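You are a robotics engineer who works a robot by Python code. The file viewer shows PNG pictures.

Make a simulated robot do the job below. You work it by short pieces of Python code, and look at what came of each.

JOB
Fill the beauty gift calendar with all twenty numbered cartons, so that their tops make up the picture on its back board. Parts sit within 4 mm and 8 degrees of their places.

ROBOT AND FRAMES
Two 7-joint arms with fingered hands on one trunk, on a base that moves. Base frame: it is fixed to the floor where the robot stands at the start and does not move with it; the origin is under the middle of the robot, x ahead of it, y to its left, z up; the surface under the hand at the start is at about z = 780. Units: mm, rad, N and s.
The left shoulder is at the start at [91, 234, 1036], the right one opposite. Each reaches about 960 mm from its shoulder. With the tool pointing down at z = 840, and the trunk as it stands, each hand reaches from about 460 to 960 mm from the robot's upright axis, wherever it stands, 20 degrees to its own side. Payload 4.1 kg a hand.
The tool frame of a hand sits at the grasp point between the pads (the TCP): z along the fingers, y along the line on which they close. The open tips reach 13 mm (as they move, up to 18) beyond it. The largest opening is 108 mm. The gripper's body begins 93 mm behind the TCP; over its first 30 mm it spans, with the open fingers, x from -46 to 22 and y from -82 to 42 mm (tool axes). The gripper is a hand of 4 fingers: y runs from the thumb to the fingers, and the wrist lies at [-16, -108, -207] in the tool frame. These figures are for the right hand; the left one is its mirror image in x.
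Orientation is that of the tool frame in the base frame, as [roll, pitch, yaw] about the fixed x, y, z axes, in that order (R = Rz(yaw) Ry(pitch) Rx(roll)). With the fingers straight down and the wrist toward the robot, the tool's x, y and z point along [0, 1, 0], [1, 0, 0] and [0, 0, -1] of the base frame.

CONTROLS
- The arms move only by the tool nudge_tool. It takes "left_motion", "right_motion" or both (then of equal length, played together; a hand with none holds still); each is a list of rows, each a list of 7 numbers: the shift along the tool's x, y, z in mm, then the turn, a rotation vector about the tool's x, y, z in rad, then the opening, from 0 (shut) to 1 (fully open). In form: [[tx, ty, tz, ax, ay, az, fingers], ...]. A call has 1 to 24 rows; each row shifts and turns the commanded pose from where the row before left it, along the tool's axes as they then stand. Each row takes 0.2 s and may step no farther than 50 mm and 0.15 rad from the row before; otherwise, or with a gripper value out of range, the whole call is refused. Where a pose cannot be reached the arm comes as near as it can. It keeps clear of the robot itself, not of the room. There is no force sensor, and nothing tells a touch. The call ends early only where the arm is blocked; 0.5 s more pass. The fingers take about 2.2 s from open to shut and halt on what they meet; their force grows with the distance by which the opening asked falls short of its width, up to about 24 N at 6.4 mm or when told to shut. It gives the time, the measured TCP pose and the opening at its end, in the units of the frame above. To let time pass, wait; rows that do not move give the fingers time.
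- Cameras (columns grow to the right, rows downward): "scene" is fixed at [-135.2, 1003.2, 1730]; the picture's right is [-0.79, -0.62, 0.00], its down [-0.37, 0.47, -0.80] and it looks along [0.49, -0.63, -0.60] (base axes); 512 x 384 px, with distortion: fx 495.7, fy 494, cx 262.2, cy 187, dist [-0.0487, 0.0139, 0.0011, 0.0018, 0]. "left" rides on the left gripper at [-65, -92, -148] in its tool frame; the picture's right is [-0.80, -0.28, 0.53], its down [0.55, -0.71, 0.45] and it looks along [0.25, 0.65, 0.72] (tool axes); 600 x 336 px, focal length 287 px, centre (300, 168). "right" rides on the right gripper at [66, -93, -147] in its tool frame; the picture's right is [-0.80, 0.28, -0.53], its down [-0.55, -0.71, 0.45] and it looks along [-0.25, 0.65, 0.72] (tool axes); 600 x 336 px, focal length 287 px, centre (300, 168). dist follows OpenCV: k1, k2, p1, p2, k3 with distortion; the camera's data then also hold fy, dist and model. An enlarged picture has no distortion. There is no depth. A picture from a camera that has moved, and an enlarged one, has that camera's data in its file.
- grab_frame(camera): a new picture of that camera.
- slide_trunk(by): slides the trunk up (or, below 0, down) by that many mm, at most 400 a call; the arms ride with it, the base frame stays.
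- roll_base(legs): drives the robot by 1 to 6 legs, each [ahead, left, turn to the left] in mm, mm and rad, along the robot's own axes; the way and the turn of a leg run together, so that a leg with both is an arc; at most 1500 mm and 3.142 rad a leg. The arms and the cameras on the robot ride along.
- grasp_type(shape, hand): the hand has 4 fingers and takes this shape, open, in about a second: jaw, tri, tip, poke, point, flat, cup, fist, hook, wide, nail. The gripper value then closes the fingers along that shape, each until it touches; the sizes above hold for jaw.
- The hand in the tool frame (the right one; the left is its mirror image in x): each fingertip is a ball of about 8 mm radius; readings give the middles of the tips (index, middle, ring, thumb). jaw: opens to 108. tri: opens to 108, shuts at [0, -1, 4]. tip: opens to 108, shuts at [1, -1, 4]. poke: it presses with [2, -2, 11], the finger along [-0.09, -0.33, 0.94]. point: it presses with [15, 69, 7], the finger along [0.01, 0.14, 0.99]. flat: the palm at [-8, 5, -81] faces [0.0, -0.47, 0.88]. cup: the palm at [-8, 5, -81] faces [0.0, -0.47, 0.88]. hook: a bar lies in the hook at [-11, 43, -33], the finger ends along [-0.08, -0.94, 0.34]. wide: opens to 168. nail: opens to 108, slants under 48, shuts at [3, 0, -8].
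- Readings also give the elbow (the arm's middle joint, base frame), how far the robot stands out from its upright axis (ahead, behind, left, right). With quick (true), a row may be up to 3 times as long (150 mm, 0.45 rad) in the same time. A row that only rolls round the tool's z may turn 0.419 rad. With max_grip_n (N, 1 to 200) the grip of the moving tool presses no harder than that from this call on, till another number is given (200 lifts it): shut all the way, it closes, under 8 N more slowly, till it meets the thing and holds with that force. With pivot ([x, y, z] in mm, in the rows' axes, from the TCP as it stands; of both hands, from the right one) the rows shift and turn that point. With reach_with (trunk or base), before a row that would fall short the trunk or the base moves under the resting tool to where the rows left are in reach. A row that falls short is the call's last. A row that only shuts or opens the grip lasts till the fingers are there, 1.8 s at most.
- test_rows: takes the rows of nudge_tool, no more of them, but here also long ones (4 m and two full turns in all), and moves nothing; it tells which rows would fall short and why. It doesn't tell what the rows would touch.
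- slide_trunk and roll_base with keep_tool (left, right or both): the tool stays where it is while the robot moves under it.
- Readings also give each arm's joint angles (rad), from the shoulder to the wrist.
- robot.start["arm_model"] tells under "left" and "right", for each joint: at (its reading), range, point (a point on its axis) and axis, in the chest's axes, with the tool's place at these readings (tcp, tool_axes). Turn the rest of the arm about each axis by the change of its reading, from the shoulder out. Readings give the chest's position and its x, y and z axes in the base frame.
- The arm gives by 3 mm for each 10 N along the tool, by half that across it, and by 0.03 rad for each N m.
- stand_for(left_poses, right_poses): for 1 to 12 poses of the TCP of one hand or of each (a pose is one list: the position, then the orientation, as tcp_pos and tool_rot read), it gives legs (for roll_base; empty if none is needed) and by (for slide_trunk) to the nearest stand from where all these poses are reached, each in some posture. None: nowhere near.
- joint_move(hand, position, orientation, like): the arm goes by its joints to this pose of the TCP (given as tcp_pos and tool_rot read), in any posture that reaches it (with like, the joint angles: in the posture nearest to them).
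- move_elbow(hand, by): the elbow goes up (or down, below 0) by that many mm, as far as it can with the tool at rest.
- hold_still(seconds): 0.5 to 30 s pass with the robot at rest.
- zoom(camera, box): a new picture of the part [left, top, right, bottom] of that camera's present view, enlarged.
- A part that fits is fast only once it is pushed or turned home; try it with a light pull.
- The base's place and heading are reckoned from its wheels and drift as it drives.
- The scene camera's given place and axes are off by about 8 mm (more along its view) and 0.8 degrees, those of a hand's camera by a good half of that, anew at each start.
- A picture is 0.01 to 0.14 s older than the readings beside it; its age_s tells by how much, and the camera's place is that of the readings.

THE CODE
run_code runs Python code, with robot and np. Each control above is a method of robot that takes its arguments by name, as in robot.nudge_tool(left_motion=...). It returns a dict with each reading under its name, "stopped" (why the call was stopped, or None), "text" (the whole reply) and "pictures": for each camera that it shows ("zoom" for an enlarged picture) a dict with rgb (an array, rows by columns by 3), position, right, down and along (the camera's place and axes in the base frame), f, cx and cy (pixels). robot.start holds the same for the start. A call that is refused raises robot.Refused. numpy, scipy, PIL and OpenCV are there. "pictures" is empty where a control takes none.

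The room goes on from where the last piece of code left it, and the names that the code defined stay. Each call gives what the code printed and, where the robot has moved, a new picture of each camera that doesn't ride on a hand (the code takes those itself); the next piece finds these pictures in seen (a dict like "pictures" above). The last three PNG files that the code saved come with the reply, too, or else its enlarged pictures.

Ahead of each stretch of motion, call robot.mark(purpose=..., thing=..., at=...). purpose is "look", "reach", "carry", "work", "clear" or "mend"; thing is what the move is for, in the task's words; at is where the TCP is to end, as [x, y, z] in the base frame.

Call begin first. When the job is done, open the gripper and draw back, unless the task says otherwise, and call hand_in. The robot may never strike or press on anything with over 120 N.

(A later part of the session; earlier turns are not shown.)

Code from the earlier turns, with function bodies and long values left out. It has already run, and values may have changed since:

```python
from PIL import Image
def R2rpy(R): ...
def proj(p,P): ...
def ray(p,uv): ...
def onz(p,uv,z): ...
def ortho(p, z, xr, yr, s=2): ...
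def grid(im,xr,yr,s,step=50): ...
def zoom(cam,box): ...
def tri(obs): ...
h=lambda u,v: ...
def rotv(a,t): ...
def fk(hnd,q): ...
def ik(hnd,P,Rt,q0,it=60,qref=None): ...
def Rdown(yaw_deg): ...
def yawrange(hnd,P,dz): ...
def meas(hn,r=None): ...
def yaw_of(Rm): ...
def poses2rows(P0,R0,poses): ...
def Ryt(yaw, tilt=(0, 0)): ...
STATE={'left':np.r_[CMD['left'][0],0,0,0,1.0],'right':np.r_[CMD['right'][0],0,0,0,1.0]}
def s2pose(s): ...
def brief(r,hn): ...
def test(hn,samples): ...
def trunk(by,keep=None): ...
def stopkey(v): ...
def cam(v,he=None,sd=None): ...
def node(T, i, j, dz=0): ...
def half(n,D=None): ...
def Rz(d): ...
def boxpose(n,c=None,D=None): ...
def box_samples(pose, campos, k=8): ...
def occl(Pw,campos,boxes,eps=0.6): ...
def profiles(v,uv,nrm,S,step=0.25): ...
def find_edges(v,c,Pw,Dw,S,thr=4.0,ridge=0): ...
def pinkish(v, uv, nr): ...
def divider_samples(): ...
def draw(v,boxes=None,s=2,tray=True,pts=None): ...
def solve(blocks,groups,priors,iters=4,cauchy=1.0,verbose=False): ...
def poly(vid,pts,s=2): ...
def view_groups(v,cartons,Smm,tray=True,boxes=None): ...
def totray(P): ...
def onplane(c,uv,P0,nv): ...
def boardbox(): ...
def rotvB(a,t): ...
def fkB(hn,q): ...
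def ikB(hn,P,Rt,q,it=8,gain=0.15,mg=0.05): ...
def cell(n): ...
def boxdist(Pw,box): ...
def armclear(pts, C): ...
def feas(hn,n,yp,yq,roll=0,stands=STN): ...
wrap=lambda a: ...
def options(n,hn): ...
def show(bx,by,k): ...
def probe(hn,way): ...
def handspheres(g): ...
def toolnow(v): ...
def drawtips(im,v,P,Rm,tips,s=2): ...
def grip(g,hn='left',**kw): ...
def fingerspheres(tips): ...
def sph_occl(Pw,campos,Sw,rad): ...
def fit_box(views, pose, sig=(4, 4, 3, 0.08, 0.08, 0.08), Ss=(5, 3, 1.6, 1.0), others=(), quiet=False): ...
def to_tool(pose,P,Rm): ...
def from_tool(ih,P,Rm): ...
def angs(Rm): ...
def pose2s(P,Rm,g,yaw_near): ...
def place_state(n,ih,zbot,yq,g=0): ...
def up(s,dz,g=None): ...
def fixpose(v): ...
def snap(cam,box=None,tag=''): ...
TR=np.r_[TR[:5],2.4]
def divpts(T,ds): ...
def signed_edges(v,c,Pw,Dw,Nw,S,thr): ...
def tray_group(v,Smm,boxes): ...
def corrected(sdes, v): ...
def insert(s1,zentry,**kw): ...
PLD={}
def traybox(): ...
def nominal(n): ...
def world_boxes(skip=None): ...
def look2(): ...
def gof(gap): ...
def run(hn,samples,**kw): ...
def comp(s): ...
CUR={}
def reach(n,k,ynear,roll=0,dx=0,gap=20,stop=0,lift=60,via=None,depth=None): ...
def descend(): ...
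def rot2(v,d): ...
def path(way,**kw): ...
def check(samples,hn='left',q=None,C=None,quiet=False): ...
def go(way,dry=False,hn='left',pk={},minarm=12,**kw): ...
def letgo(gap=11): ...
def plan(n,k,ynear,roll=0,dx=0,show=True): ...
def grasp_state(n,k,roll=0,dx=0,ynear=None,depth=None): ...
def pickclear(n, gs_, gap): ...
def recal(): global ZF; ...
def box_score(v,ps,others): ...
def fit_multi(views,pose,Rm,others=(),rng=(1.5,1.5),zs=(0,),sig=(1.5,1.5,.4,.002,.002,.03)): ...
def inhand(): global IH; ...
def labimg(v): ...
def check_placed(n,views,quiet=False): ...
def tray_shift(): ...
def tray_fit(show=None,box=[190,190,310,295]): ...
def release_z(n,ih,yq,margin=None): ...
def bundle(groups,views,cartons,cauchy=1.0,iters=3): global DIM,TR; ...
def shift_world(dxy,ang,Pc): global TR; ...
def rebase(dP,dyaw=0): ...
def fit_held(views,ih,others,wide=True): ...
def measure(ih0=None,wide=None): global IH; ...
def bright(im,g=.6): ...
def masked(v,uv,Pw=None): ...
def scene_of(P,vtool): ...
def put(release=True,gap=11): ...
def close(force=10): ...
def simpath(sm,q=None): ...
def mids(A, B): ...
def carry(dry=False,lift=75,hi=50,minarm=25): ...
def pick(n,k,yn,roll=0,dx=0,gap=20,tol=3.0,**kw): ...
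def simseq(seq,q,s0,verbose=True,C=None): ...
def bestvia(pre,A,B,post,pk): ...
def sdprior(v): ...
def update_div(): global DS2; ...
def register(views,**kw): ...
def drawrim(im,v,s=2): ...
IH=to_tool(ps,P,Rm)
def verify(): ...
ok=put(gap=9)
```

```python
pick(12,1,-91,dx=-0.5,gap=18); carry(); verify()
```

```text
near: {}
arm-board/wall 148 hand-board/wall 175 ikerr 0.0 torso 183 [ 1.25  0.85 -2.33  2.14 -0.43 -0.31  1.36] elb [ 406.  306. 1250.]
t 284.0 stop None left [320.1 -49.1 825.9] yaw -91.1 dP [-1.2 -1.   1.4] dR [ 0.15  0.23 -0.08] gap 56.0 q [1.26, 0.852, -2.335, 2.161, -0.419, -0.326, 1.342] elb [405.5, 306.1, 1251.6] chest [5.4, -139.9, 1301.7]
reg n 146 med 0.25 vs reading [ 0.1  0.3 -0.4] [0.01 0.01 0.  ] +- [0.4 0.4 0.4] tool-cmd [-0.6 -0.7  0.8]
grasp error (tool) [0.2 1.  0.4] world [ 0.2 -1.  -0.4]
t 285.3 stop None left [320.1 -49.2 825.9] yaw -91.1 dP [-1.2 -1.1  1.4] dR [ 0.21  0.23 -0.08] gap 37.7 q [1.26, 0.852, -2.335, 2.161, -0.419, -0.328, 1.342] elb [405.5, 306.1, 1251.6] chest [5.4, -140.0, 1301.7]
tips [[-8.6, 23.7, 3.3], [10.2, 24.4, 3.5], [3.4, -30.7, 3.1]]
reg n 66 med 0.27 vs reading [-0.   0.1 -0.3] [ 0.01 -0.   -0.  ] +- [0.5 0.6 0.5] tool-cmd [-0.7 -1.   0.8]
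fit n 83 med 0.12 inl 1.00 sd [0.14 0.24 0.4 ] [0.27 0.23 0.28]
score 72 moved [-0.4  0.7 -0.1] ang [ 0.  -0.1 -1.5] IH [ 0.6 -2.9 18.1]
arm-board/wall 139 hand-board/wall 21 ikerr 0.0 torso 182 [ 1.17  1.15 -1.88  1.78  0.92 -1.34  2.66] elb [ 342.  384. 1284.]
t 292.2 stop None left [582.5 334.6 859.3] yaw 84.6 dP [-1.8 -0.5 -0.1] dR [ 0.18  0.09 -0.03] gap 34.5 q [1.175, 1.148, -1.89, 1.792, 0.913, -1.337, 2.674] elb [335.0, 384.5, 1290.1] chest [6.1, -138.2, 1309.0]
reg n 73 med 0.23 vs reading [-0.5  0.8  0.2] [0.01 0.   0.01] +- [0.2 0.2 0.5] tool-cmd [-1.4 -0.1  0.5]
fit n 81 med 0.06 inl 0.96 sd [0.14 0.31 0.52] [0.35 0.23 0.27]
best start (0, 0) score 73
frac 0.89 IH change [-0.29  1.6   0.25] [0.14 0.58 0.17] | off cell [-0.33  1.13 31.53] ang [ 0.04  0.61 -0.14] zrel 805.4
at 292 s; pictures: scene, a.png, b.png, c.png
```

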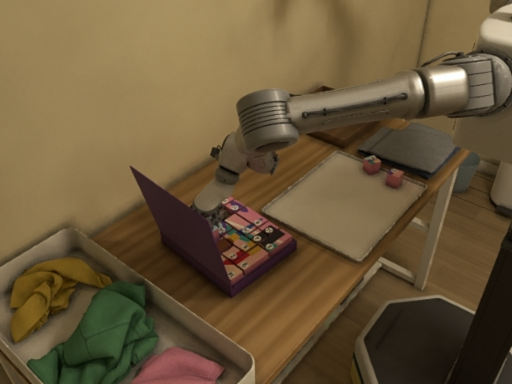

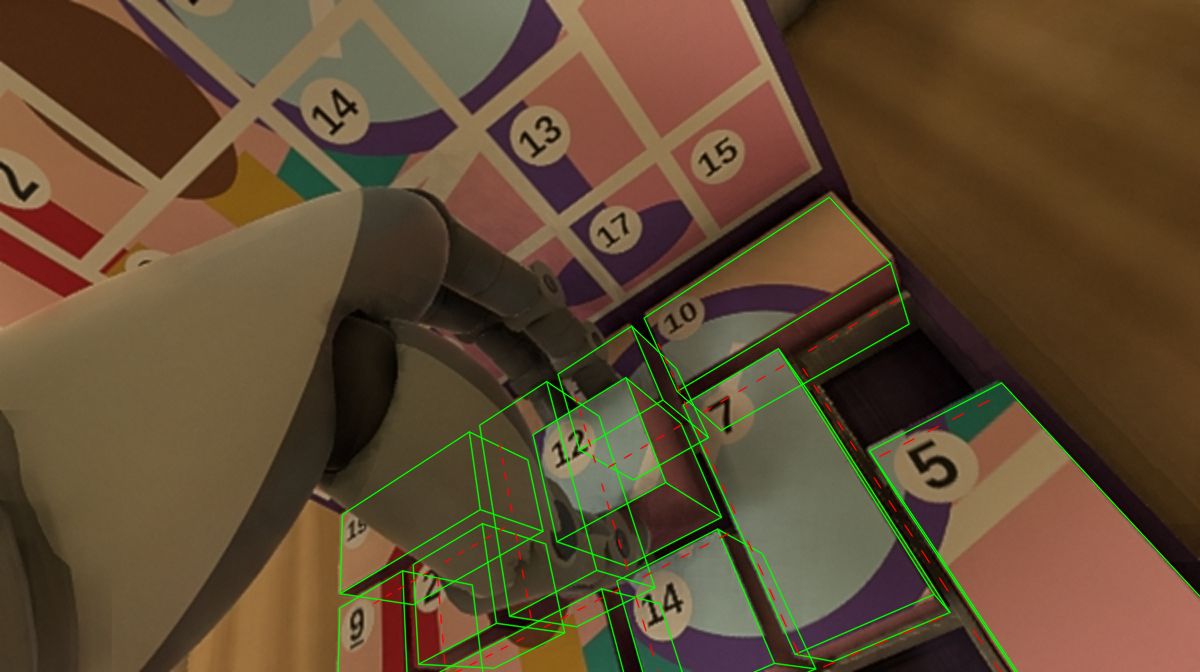

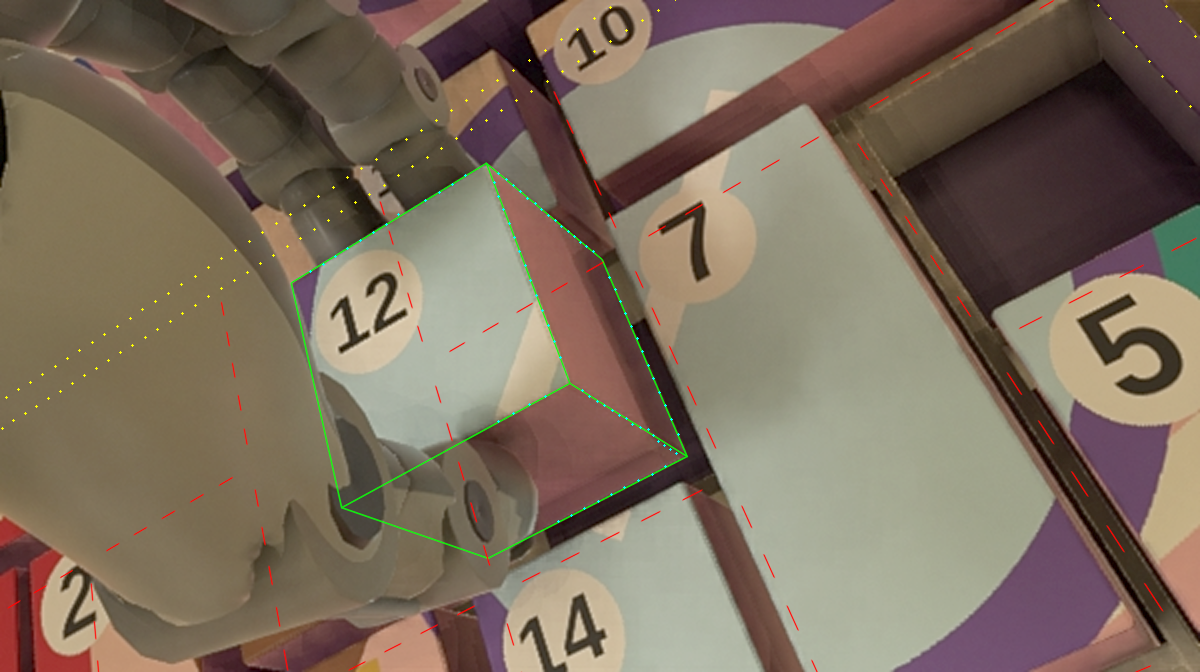

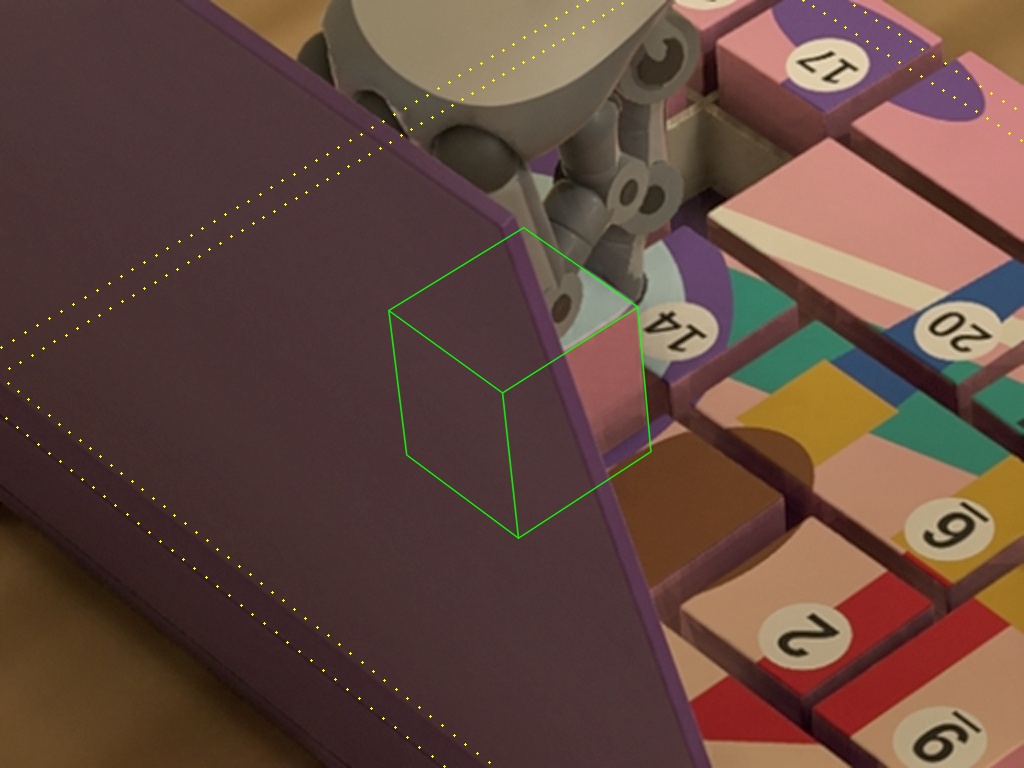

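```python
ok=put(gap=9); print(ok)
```

```text
arm-board/wall 136 hand-board/wall 19 ikerr 0.0 torso 394 [ 1.14  1.11 -1.9   1.75  0.9  -1.31  2.69] elb [ 347.  381. 1278.]
t 294.3 stop None left [581.7 333.7 846.9] yaw 84.6 dP [-2.6 -0.3  1.6] dR [ 0.3   0.17 -0.17] gap 34.5 q [1.148, 1.129, -1.89, 1.77, 0.888, -1.326, 2.693] elb [341.7, 386.1, 1275.5] chest [6.1, -138.2, 1309.0]
reg n 45 med 0.26 vs reading [0.3 0.7 0.1] [ 0.   -0.    0.02] +- [0.2 0.3 0.5] tool-cmd [-1.9 -0.5  1.1]
fit n 55 med 0.06 inl 0.95 sd [0.25 0.62 0.8 ] [0.48 0.34 0.33]
in cell: score 47 IH change [-0.03  0.16  0.27] off [-0.51 -0.21 17.83]
t 295.6 stop None left [582.  333.5 847. ] yaw 84.8 dP [-2.3 -0.5  1.7] dR [ 0.31  0.29 -0.  ] gap 47.9 q [1.148, 1.127, -1.89, 1.77, 0.89, -1.328, 2.693] elb [339.2, 382.9, 1278.9] chest [6.0, -138.3, 1309.0]
reg n 44 med 0.28 vs reading [0.3 0.7 0.1] [ 0.   -0.    0.01] +- [0.2 0.3 0.5] tool-cmd [-1.7 -0.8  1.2]
carton 12 score 38 off cell [-1.82 -0.35  0.31] ang [ 0.02 -0.   -0.11]
True
at 296 s; pictures: scene, a.png, b.png
```

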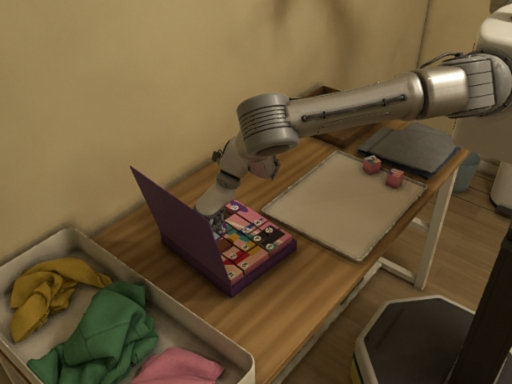

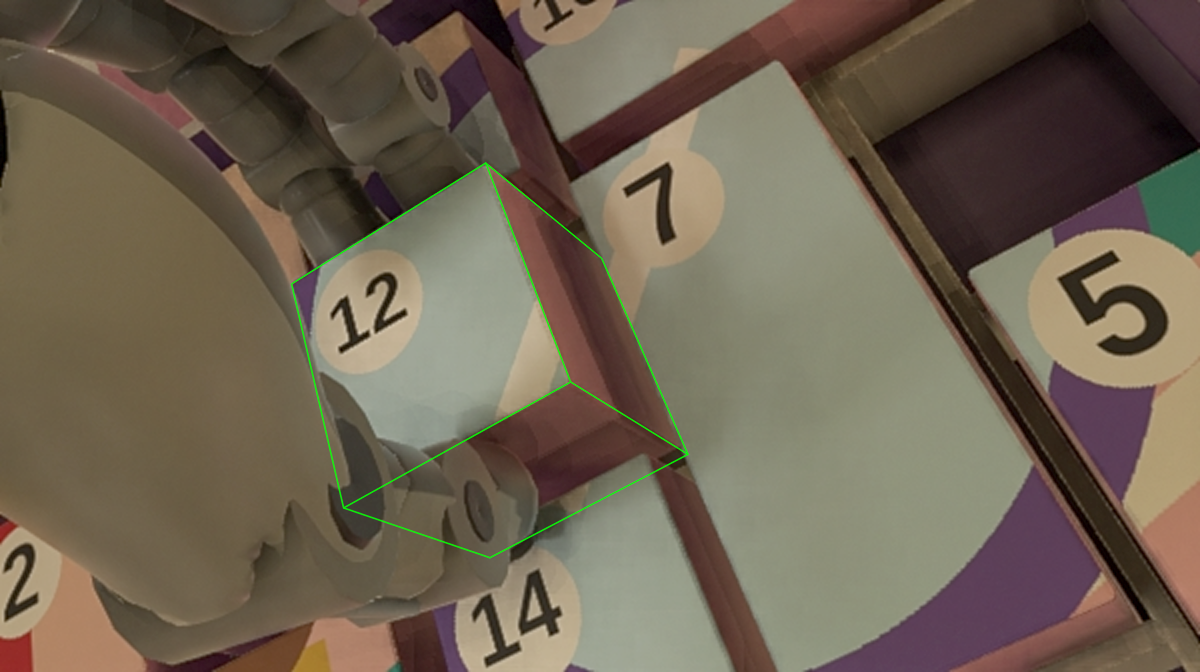

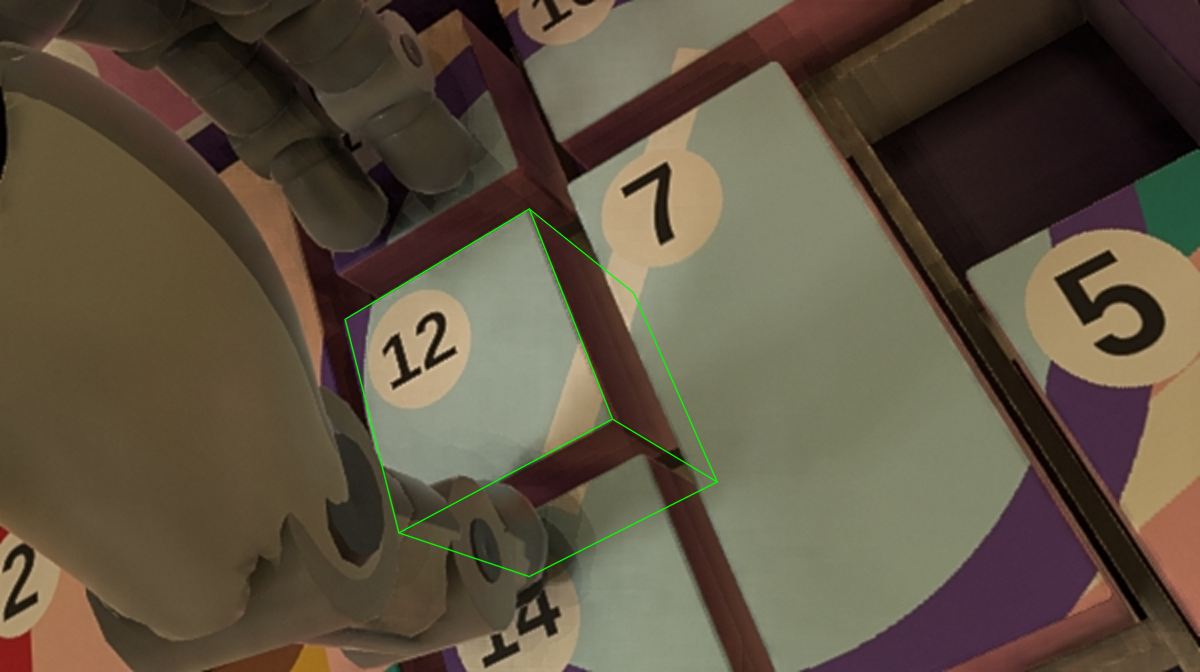

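```python
pick(13,1,-88,dx=-0.5,gap=18); carry(); verify()
```

```text
near: {}
arm-board/wall 139 hand-board/wall 19 ikerr 0.0 torso 158 [ 1.37  0.3  -2.23  1.98 -0.1  -0.54  1.52] elb [ 465.  100. 1229.]
t 303.0 stop None left [ 315.7 -246.9  825.8] yaw -88.7 dP [-2.8  1.   1.3] dR [ 0.09  0.12 -0.15] gap 57.0 q [1.372, 0.305, -2.232, 1.995, -0.091, -0.552, 1.506] elb [466.4, 102.4, 1229.0] chest [6.1, -141.6, 1310.1]
reg n 94 med 0.19 vs reading [ 0.6 -0.1  0. ] [-0.01 -0.01 -0.01] +- [0.4 0.4 0.5] tool-cmd [-1.8  0.1  1. ]
grasp error (tool) [-1.   0.2  0.2] world [-1.  -0.2 -0.2]
t 304.7 stop None left [ 315.8 -246.9  825.9] yaw -88.7 dP [-2.7  1.   1.4] dR [ 0.03  0.12 -0.15] gap 33.7 q [1.372, 0.305, -2.232, 1.995, -0.091, -0.552, 1.506] elb [466.4, 102.4, 1229.0] chest [6.2, -141.6, 1310.1]
tips [[-9.4, 25.0, 5.0], [9.2, 23.9, 4.4], [2.0, -27.0, 2.7]]
reg n 12 med 0.15 vs reading [ 0.1 -0.   0.2] [-0. -0. -0.] +- [0.6 0.5 0.6] tool-cmd [-2.2  0.1  1.3]
fit n 81 med 0.07 inl 0.96 sd [0.15 0.26 0.4 ] [0.3  0.23 0.26]
score 67 moved [-1.1 -0.3  0.5] ang [0.3 0.  1. ] IH [ 1.3 -0.8 17.9]
arm-board/wall 176 hand-board/wall 113 ikerr 0.0 torso 166 [ 1.16  0.95 -1.78  1.72  0.95 -1.48  2.68] elb [ 386.  332. 1256.]
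t 311.7 stop None left [616.  236.5 862. ] yaw 82.2 dP [-3.4  0.6  2.8] dR [0.46 0.18 0.15] gap 32.8 q [1.196, 0.965, -1.803, 1.759, 0.963, -1.492, 2.702] elb [384.2, 336.7, 1258.5] chest [6.1, -139.1, 1303.6]
reg n 31 med 0.22 vs reading [ 0.  -0.2 -0.2] [-0.01  0.   -0.  ] +- [0.6 0.6 0.5] tool-cmd [-3.1 -0.7  2.4]
fit n 65 med 0.11 inl 0.89 sd [0.18 0.51 0.62] [0.54 0.3  0.33]
best start (0, 0) score 43
frac 0.74 IH change [-0.61 -0.5   0.62] [ 1.38 -0.1  -0.29] | off cell [-1.59 -1.6  33.11] ang [-0.96  0.27  0.43] zrel 805.4
at 312 s; pictures: scene, a.png, b.png, c.png
```

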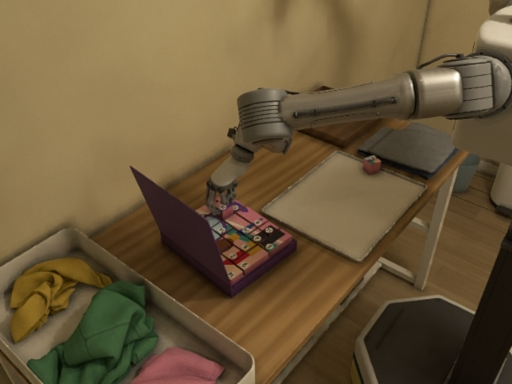

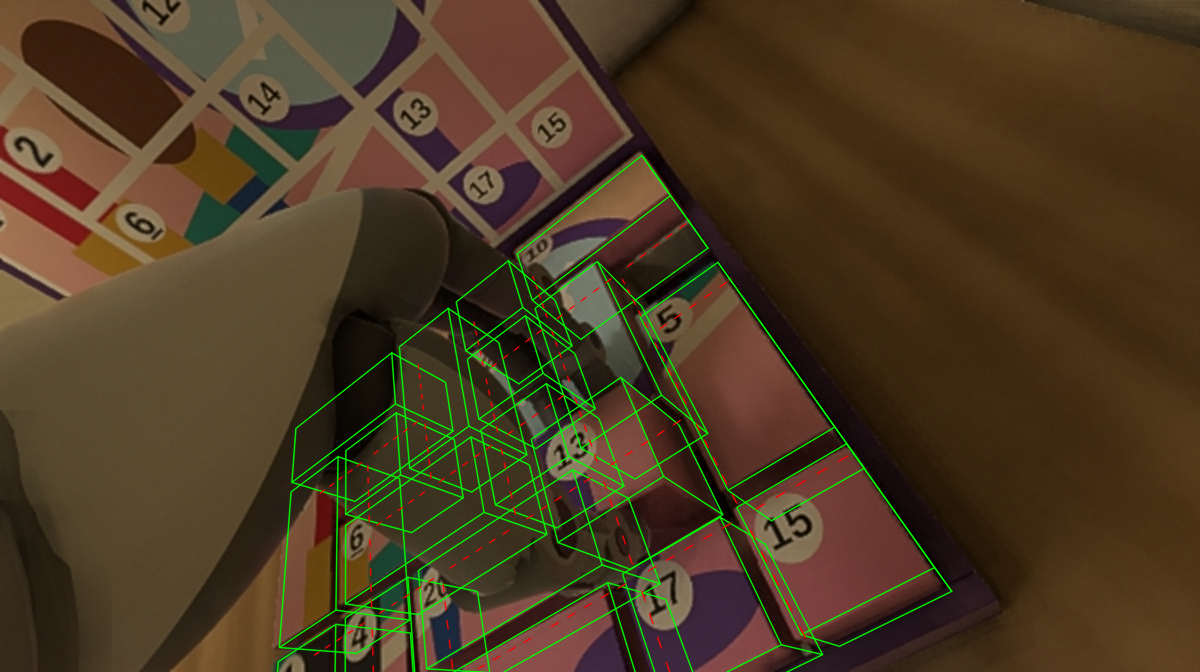

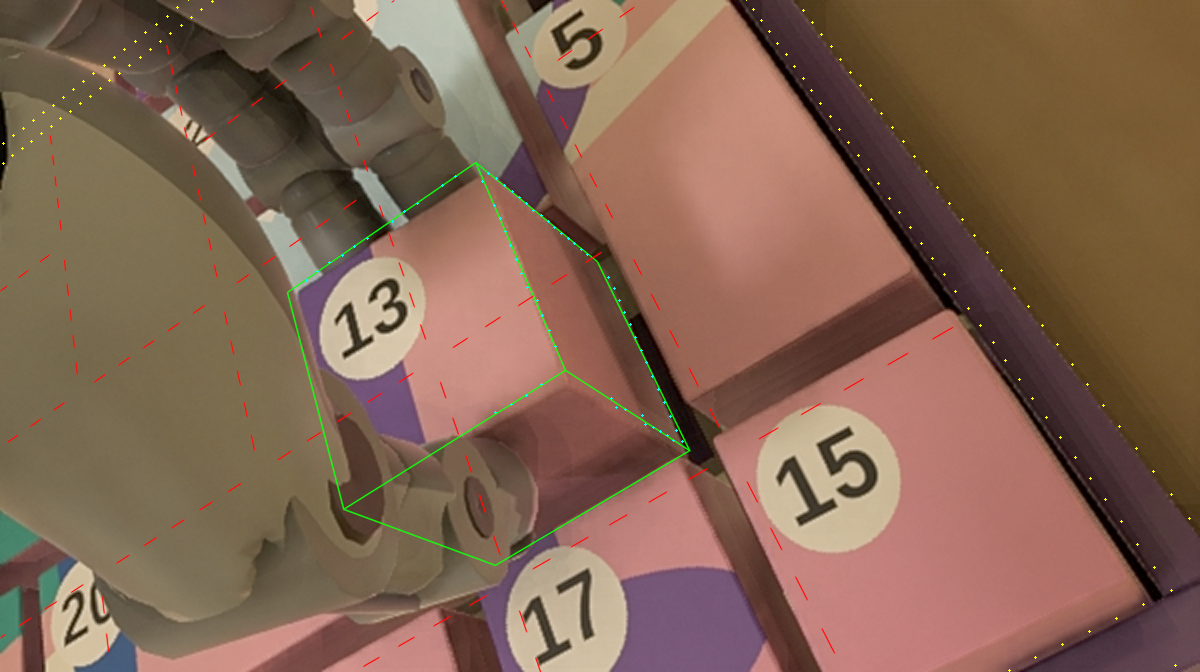

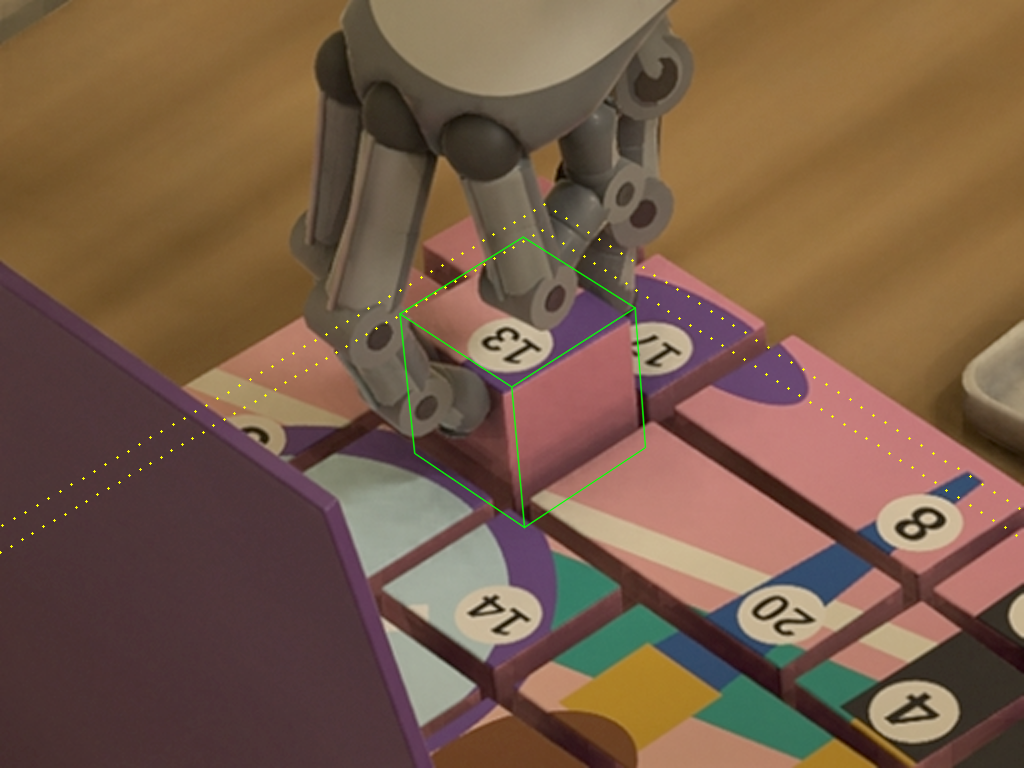

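```python
a,b=CUR['v']; P,Rm=toolnow(b); oth=list(PLD.values())
ps0=from_tool(CUR['IH0'],P,Rm)
Image.fromarray(bright(draw(b,[ps0],tray=False),.7)).save('a.png')
Image.fromarray(bright(b['rgb'],.7)).save('c.png')
res=[]
for dz in (0,1,2,3):
  for dy in (-2,-1,0):
    ih=(CUR['IH0'][0]+[0,dy,dz],CUR['IH0'][1])+tuple(CUR['IH0'][2:])
    ps=fit_box([b],from_tool(ih,P,Rm),sig=(.7,1,1.5,.012,.012,.015),Ss=(1.2,.8,.6),others=oth)
    sc=box_score(b,ps,oth); ih2=to_tool(ps,P,Rm)
    print(dy,dz,'score',sc,len(b['used']),(ih2[0]-CUR['IH0'][0]).round(2),((ps[0]-nominal(13)[0])@Rz(TR[2])).round(2),(angs(ps[1])-[0,0,TR[2]]).round(2))
    res.append((sc,ps))
ps=max(res,key=lambda r:r[0])[1]
Image.fromarray(bright(draw(b,[ps],tray=False),.7)).save('b.png')
```

```text
fit n 69 med 0.19 inl 0.81 sd [0.21 0.64 0.86] [0.61 0.27 0.36]
-2 0 score 45.562463798911914 69 [-0.59 -1.89  0.52] [-1.63 -2.99 33.19] [ 0.16 -0.05 -1.05]
fit n 71 med 0.12 inl 0.90 sd [0.19 0.59 0.79] [0.47 0.26 0.33]
-1 0 score 53.03705431907348 71 [-0.6  -1.28  0.16] [-1.62 -2.38 33.56] [ 0.21  0.05 -1.08]
fit n 64 med 0.13 inl 0.88 sd [0.2  0.61 0.79] [0.51 0.29 0.34]
0 0 score 44.52994550144339 64 [-0.36 -0.04  0.98] [-1.84 -1.13 32.75] [0.06 0.15 0.2 ]
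fit n 67 med 0.13 inl 0.88 sd [0.2  0.63 0.84] [0.61 0.26 0.34]
-2 1 score 54.71979378344135 67 [-0.64 -1.77  1.11] [-1.58 -2.86 32.6 ] [ 0.28  0.49 -1.32]
fit n 70 med 0.18 inl 0.80 sd [0.21 0.63 0.86] [0.56 0.28 0.34]
-1 1 score 44.89731963994929 70 [-0.39 -1.14  1.7 ] [-1.82 -2.23 32.02] [ 0.27  0.18 -0.92]
fit n 64 med 0.16 inl 0.88 sd [0.21 0.64 0.83] [0.58 0.28 0.35]
0 1 score 44.119728945663006 64 [-0.35 -0.18  1.36] [-1.84 -1.27 32.37] [ 0.57  0.18 -0.05]
fit n 68 med 0.10 inl 0.94 sd [0.2  0.63 0.83] [0.61 0.25 0.33]
-2 2 score 56.96181730319576 68 [-0.52 -1.52  1.67] [-1.7  -2.61 32.04] [ 0.2   0.51 -1.39]
fit n 69 med 0.13 inl 0.93 sd [0.2  0.64 0.84] [0.58 0.25 0.33]
-1 2 score 53.161970344839915 69 [-0.31 -0.84  2.44] [-1.9  -1.91 31.28] [ 0.18  0.45 -1.18]
fit n 67 med 0.17 inl 0.81 sd [0.21 0.62 0.85] [0.48 0.29 0.39]
0 2 score 46.35049598762302 67 [-0.19 -0.19  2.78] [-2.   -1.25 30.95] [ 0.18  0.36 -0.61]
fit n 68 med 0.09 inl 0.94 sd [0.19 0.62 0.82] [0.6  0.24 0.32]
-2 3 score 57.43821474254496 68 [-0.42 -1.34  1.96] [-1.79 -2.42 31.75] [ 0.14  0.51 -1.48]
fit n 71 med 0.13 inl 0.89 sd [0.2  0.63 0.83] [0.56 0.25 0.32]
-1 3 score 54.66053888796904 71 [-0.19 -0.57  2.83] [-2.01 -1.64 30.89] [ 0.12  0.43 -1.26]
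fit n 70 med 0.11 inl 0.94 sd [0.19 0.59 0.81] [0.46 0.25 0.34]
0 3 score 56.290033512546586 70 [-0.   -0.04  3.4 ] [-2.19 -1.09 30.33] [-0.14  0.47 -1.23]
at 312 s; pictures: a.png, c.png, b.png
```

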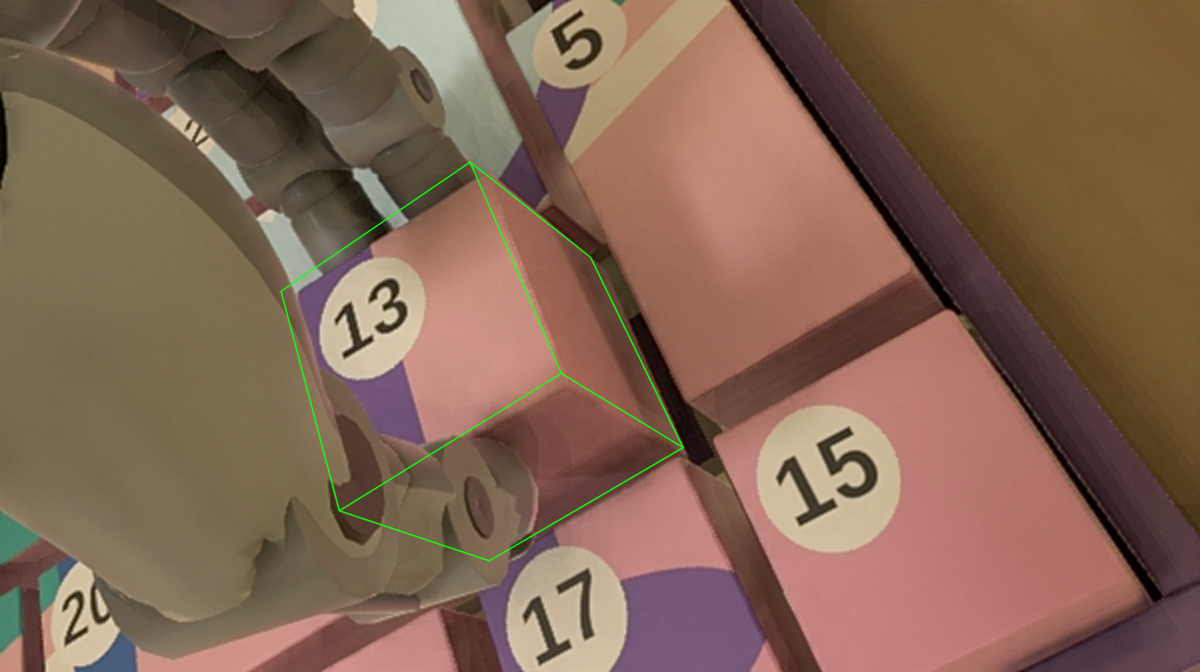

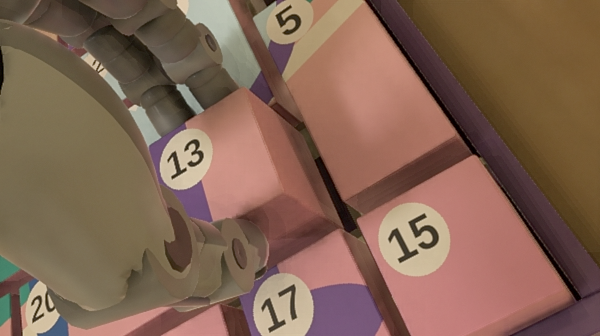

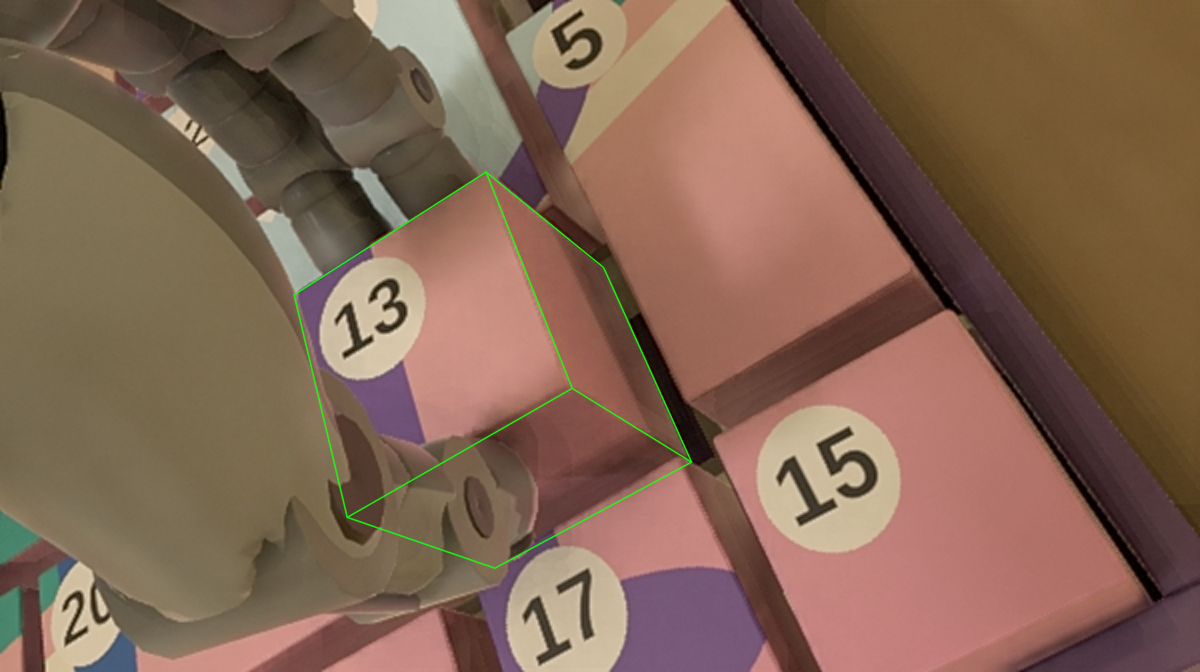

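```python
sz=scene_of(ps[0],b)
ps2=fit_box([b,sz],ps,sig=(1,1.2,1.5,.015,.015,.02),Ss=(1.5,1,.7),others=oth)
ih2=to_tool(ps2,P,Rm)
print(box_score(b,ps2,oth),box_score(sz,ps2,oth),len(sz['used']),(ih2[0]-CUR['IH0'][0]).round(2),ih2[0].round(2),((ps2[0]-nominal(13)[0])@Rz(TR[2])).round(2),(angs(ps2[1])-[0,0,TR[2]]).round(2))
Image.fromarray(bright(draw(b,[ps2],tray=False),.7)).save('b.png')
Image.fromarray(bright(draw(sz,[ps2]+[nominal(k) for k in (17,20,14,8)],tray=False),.8)).save('c.png')
print(release_z(13,ih2,CUR['yq']), place_state(13,ih2,release_z(13,ih2,CUR['yq']),CUR['yq']).round(2), STATE['left'].round(2))
```

```text
fit n 111 med 0.05 inl 0.87 sd [0.08 0.15 0.16] [0.45 0.21 0.2 ]
62.11715886332556 30.550391031974353 40 [-0.31 -0.95  2.36] [ 1.02 -1.8  20.28] [-1.9  -2.02 31.36] [-0.38  0.64 -1.83]
803.8559011559537 [618.22 236.95 846.16  84.01   1.02  -0.64   0.  ] [619.41 235.93 859.17  82.03   0.2   -0.21   0.  ]
at 312 s; pictures: b.png, c.png
```

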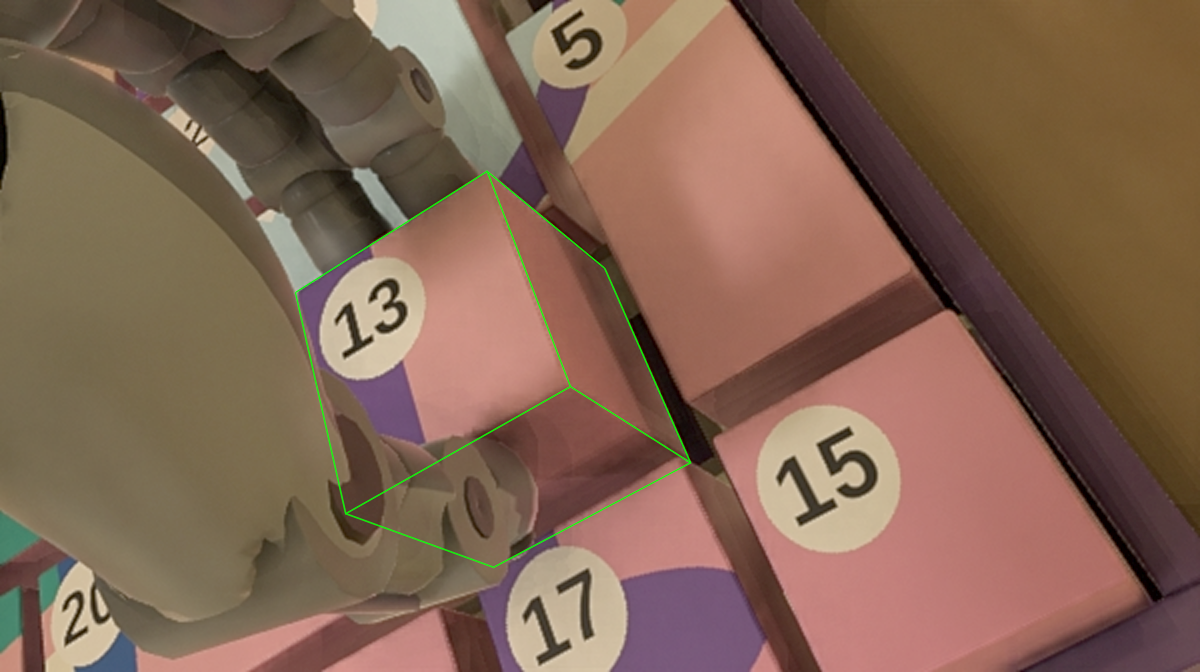

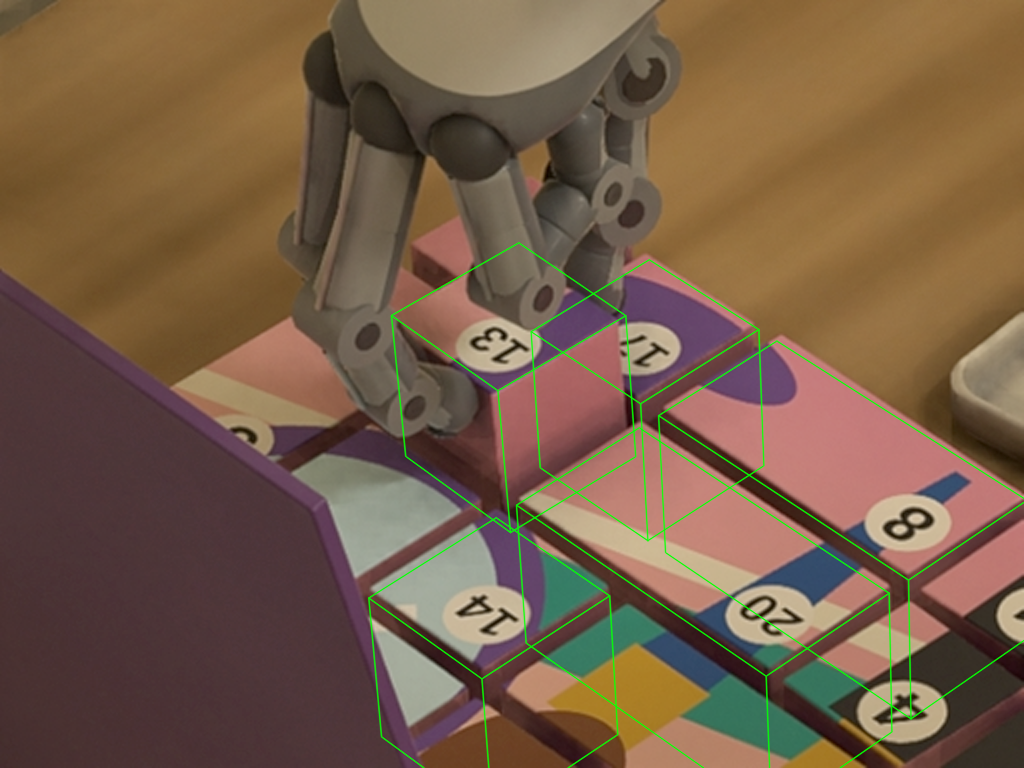

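```python
IH=ih2
ok=put(gap=9); print(ok)
```

```text
arm-board/wall 171 hand-board/wall 109 ikerr 0.0 torso 379 [ 1.17  0.92 -1.81  1.69  0.96 -1.47  2.72] elb [ 391.  326. 1247.]
t 313.0 stop None left [620.3 238.8 845.8] yaw 84.0 dP [-1.   1.2  2.1] dR [0.07 0.29 0.16] gap 33.1 q [1.171, 0.937, -1.796, 1.71, 0.96, -1.484, 2.721] elb [388.7, 329.1, 1247.3] chest [5.0, -139.5, 1302.8]
reg n 12 med 0.22 vs reading [-0.1  0.1  0.2] [ 0. -0.  0.] +- [0.6 0.6 0.6] tool-cmd [-0.7  0.1  2.2]
fit n 49 med 0.12 inl 0.96 sd [0.28 0.65 0.84] [0.54 0.43 0.37]
in cell: score 39 IH change [-0.04  0.36  0.41] off [ 2.26  1.31 15.32]
t 314.7 stop None left [620.3 238.7 845.6] yaw 84.0 dP [-1.   1.1  1.9] dR [-0.05  0.3   0.15] gap 51.2 q [1.171, 0.939, -1.796, 1.71, 0.96, -1.484, 2.721] elb [388.7, 329.1, 1247.3] chest [5.3, -139.4, 1302.7]
reg n 12 med 0.13 vs reading [-0.1  0.1  0.1] [ 0. -0.  0.] +- [0.7 0.6 0.6] tool-cmd [-0.6  0.   2. ]
carton 13 score 39 off cell [-0.62  1.97  0.28] ang [ 0.02 -0.03  0.41]
True
at 315 s; pictures: scene, a.png, b.png
```

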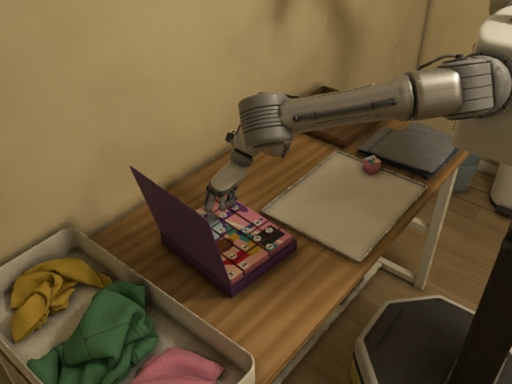

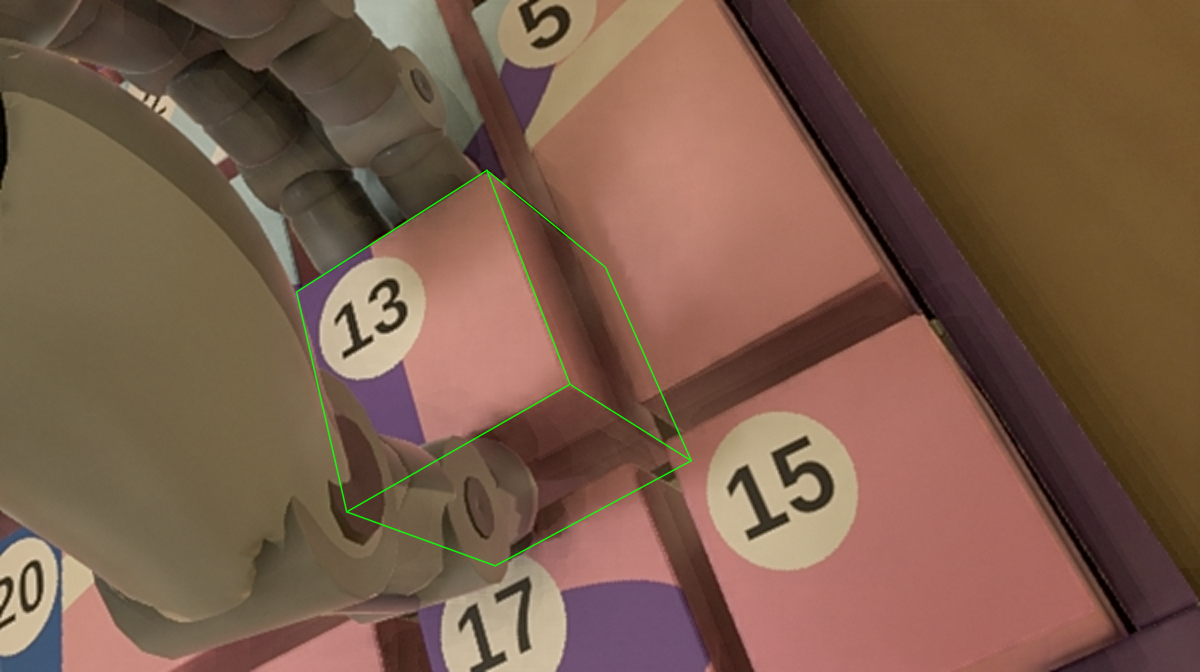

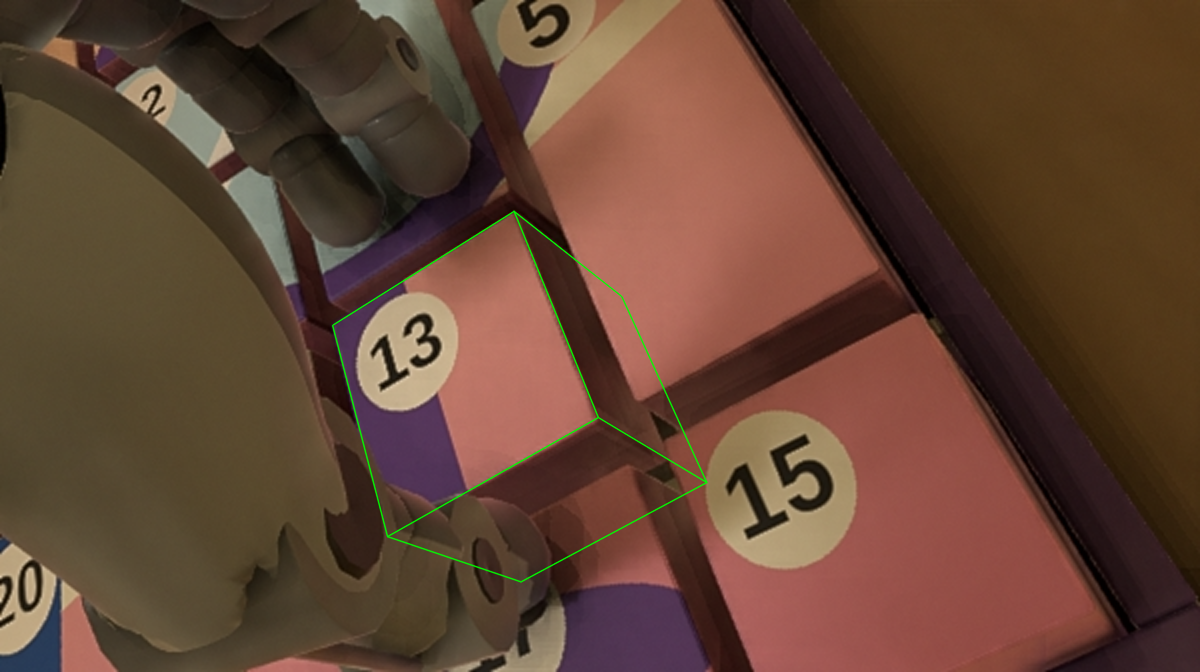

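```python
pick(18,1,-118,dx=-0.5,gap=18); carry(); verify()
```

```text
near: {}
arm-board/wall 173 hand-board/wall 109 ikerr 0.0 torso 254 [ 1.52  0.23 -2.25  1.57 -0.    0.2   1.18] elb [ 472.   57. 1271.]
t 322.1 stop None left [ 410.  -272.1  825.6] yaw -117.6 dP [-0.7 -2.3  1.1] dR [-0.    0.07  0.13] gap 57.0 q [1.536, 0.232, -2.257, 1.595, 0.035, 0.183, 1.152] elb [472.5, 56.4, 1277.0] chest [5.9, -141.5, 1300.8]
reg n 83 med 0.25 vs reading [ 0.5  0.1 -0.2] [-0.    0.01  0.01] +- [0.4 0.5 0.5] tool-cmd [ 0.5 -2.1  0.5]
grasp error (tool) [2.3 1.5 0.7] world [ 1.3 -2.4 -0.7]
t 323.8 stop None left [ 410.2 -272.1  825.7] yaw -117.4 dP [-0.5 -2.3  1.2] dR [-0.    0.07  0.24] gap 34.3 q [1.536, 0.232, -2.257, 1.595, 0.035, 0.182, 1.152] elb [471.1, 58.9, 1276.4] chest [5.8, -141.5, 1300.8]
tips [[-8.7, 23.1, 3.3], [10.3, 23.3, 3.9], [2.5, -28.2, 3.3]]
nothing to register; tool-cmd [ 0.2 -2.2  0.9]
fit n 81 med 0.06 inl 0.93 sd [0.08 0.26 0.39] [0.27 0.22 0.3 ]
score 64 moved [-1.1 -0.8 -0. ] ang [-0.2 -0.4  0.2] IH [-1.6 -1.5 18.1]
arm-board/wall 140 hand-board/wall 23 ikerr 0.0 torso 279 [ 1.2   0.97 -1.83  1.46  1.02 -1.3   2.47] elb [ 386.  335. 1261.]
t 332.1 stop None left [671.  322.9 861.2] yaw 83.4 dP [-2.3  0.1  1.9] dR [0.2  0.06 0.29] gap 32.6 q [1.223, 0.977, -1.864, 1.484, 1.028, -1.293, 2.499] elb [387.8, 334.6, 1270.9] chest [5.5, -139.9, 1304.3]
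nothing to register; tool-cmd [-1.3 -0.6  1.8]
fit n 84 med 0.05 inl 0.99 sd [0.12 0.3  0.49] [0.32 0.23 0.25]
best start (0, 0) score 80
frac 0.95 IH change [-0.49  0.02  0.41] [ 0.14 -0.9   0.75] | off cell [ 0.09 -0.89 32.71] ang [-0.03 -0.89 -0.41] zrel 805.5
at 332 s; pictures: scene, a.png, b.png, c.png
```

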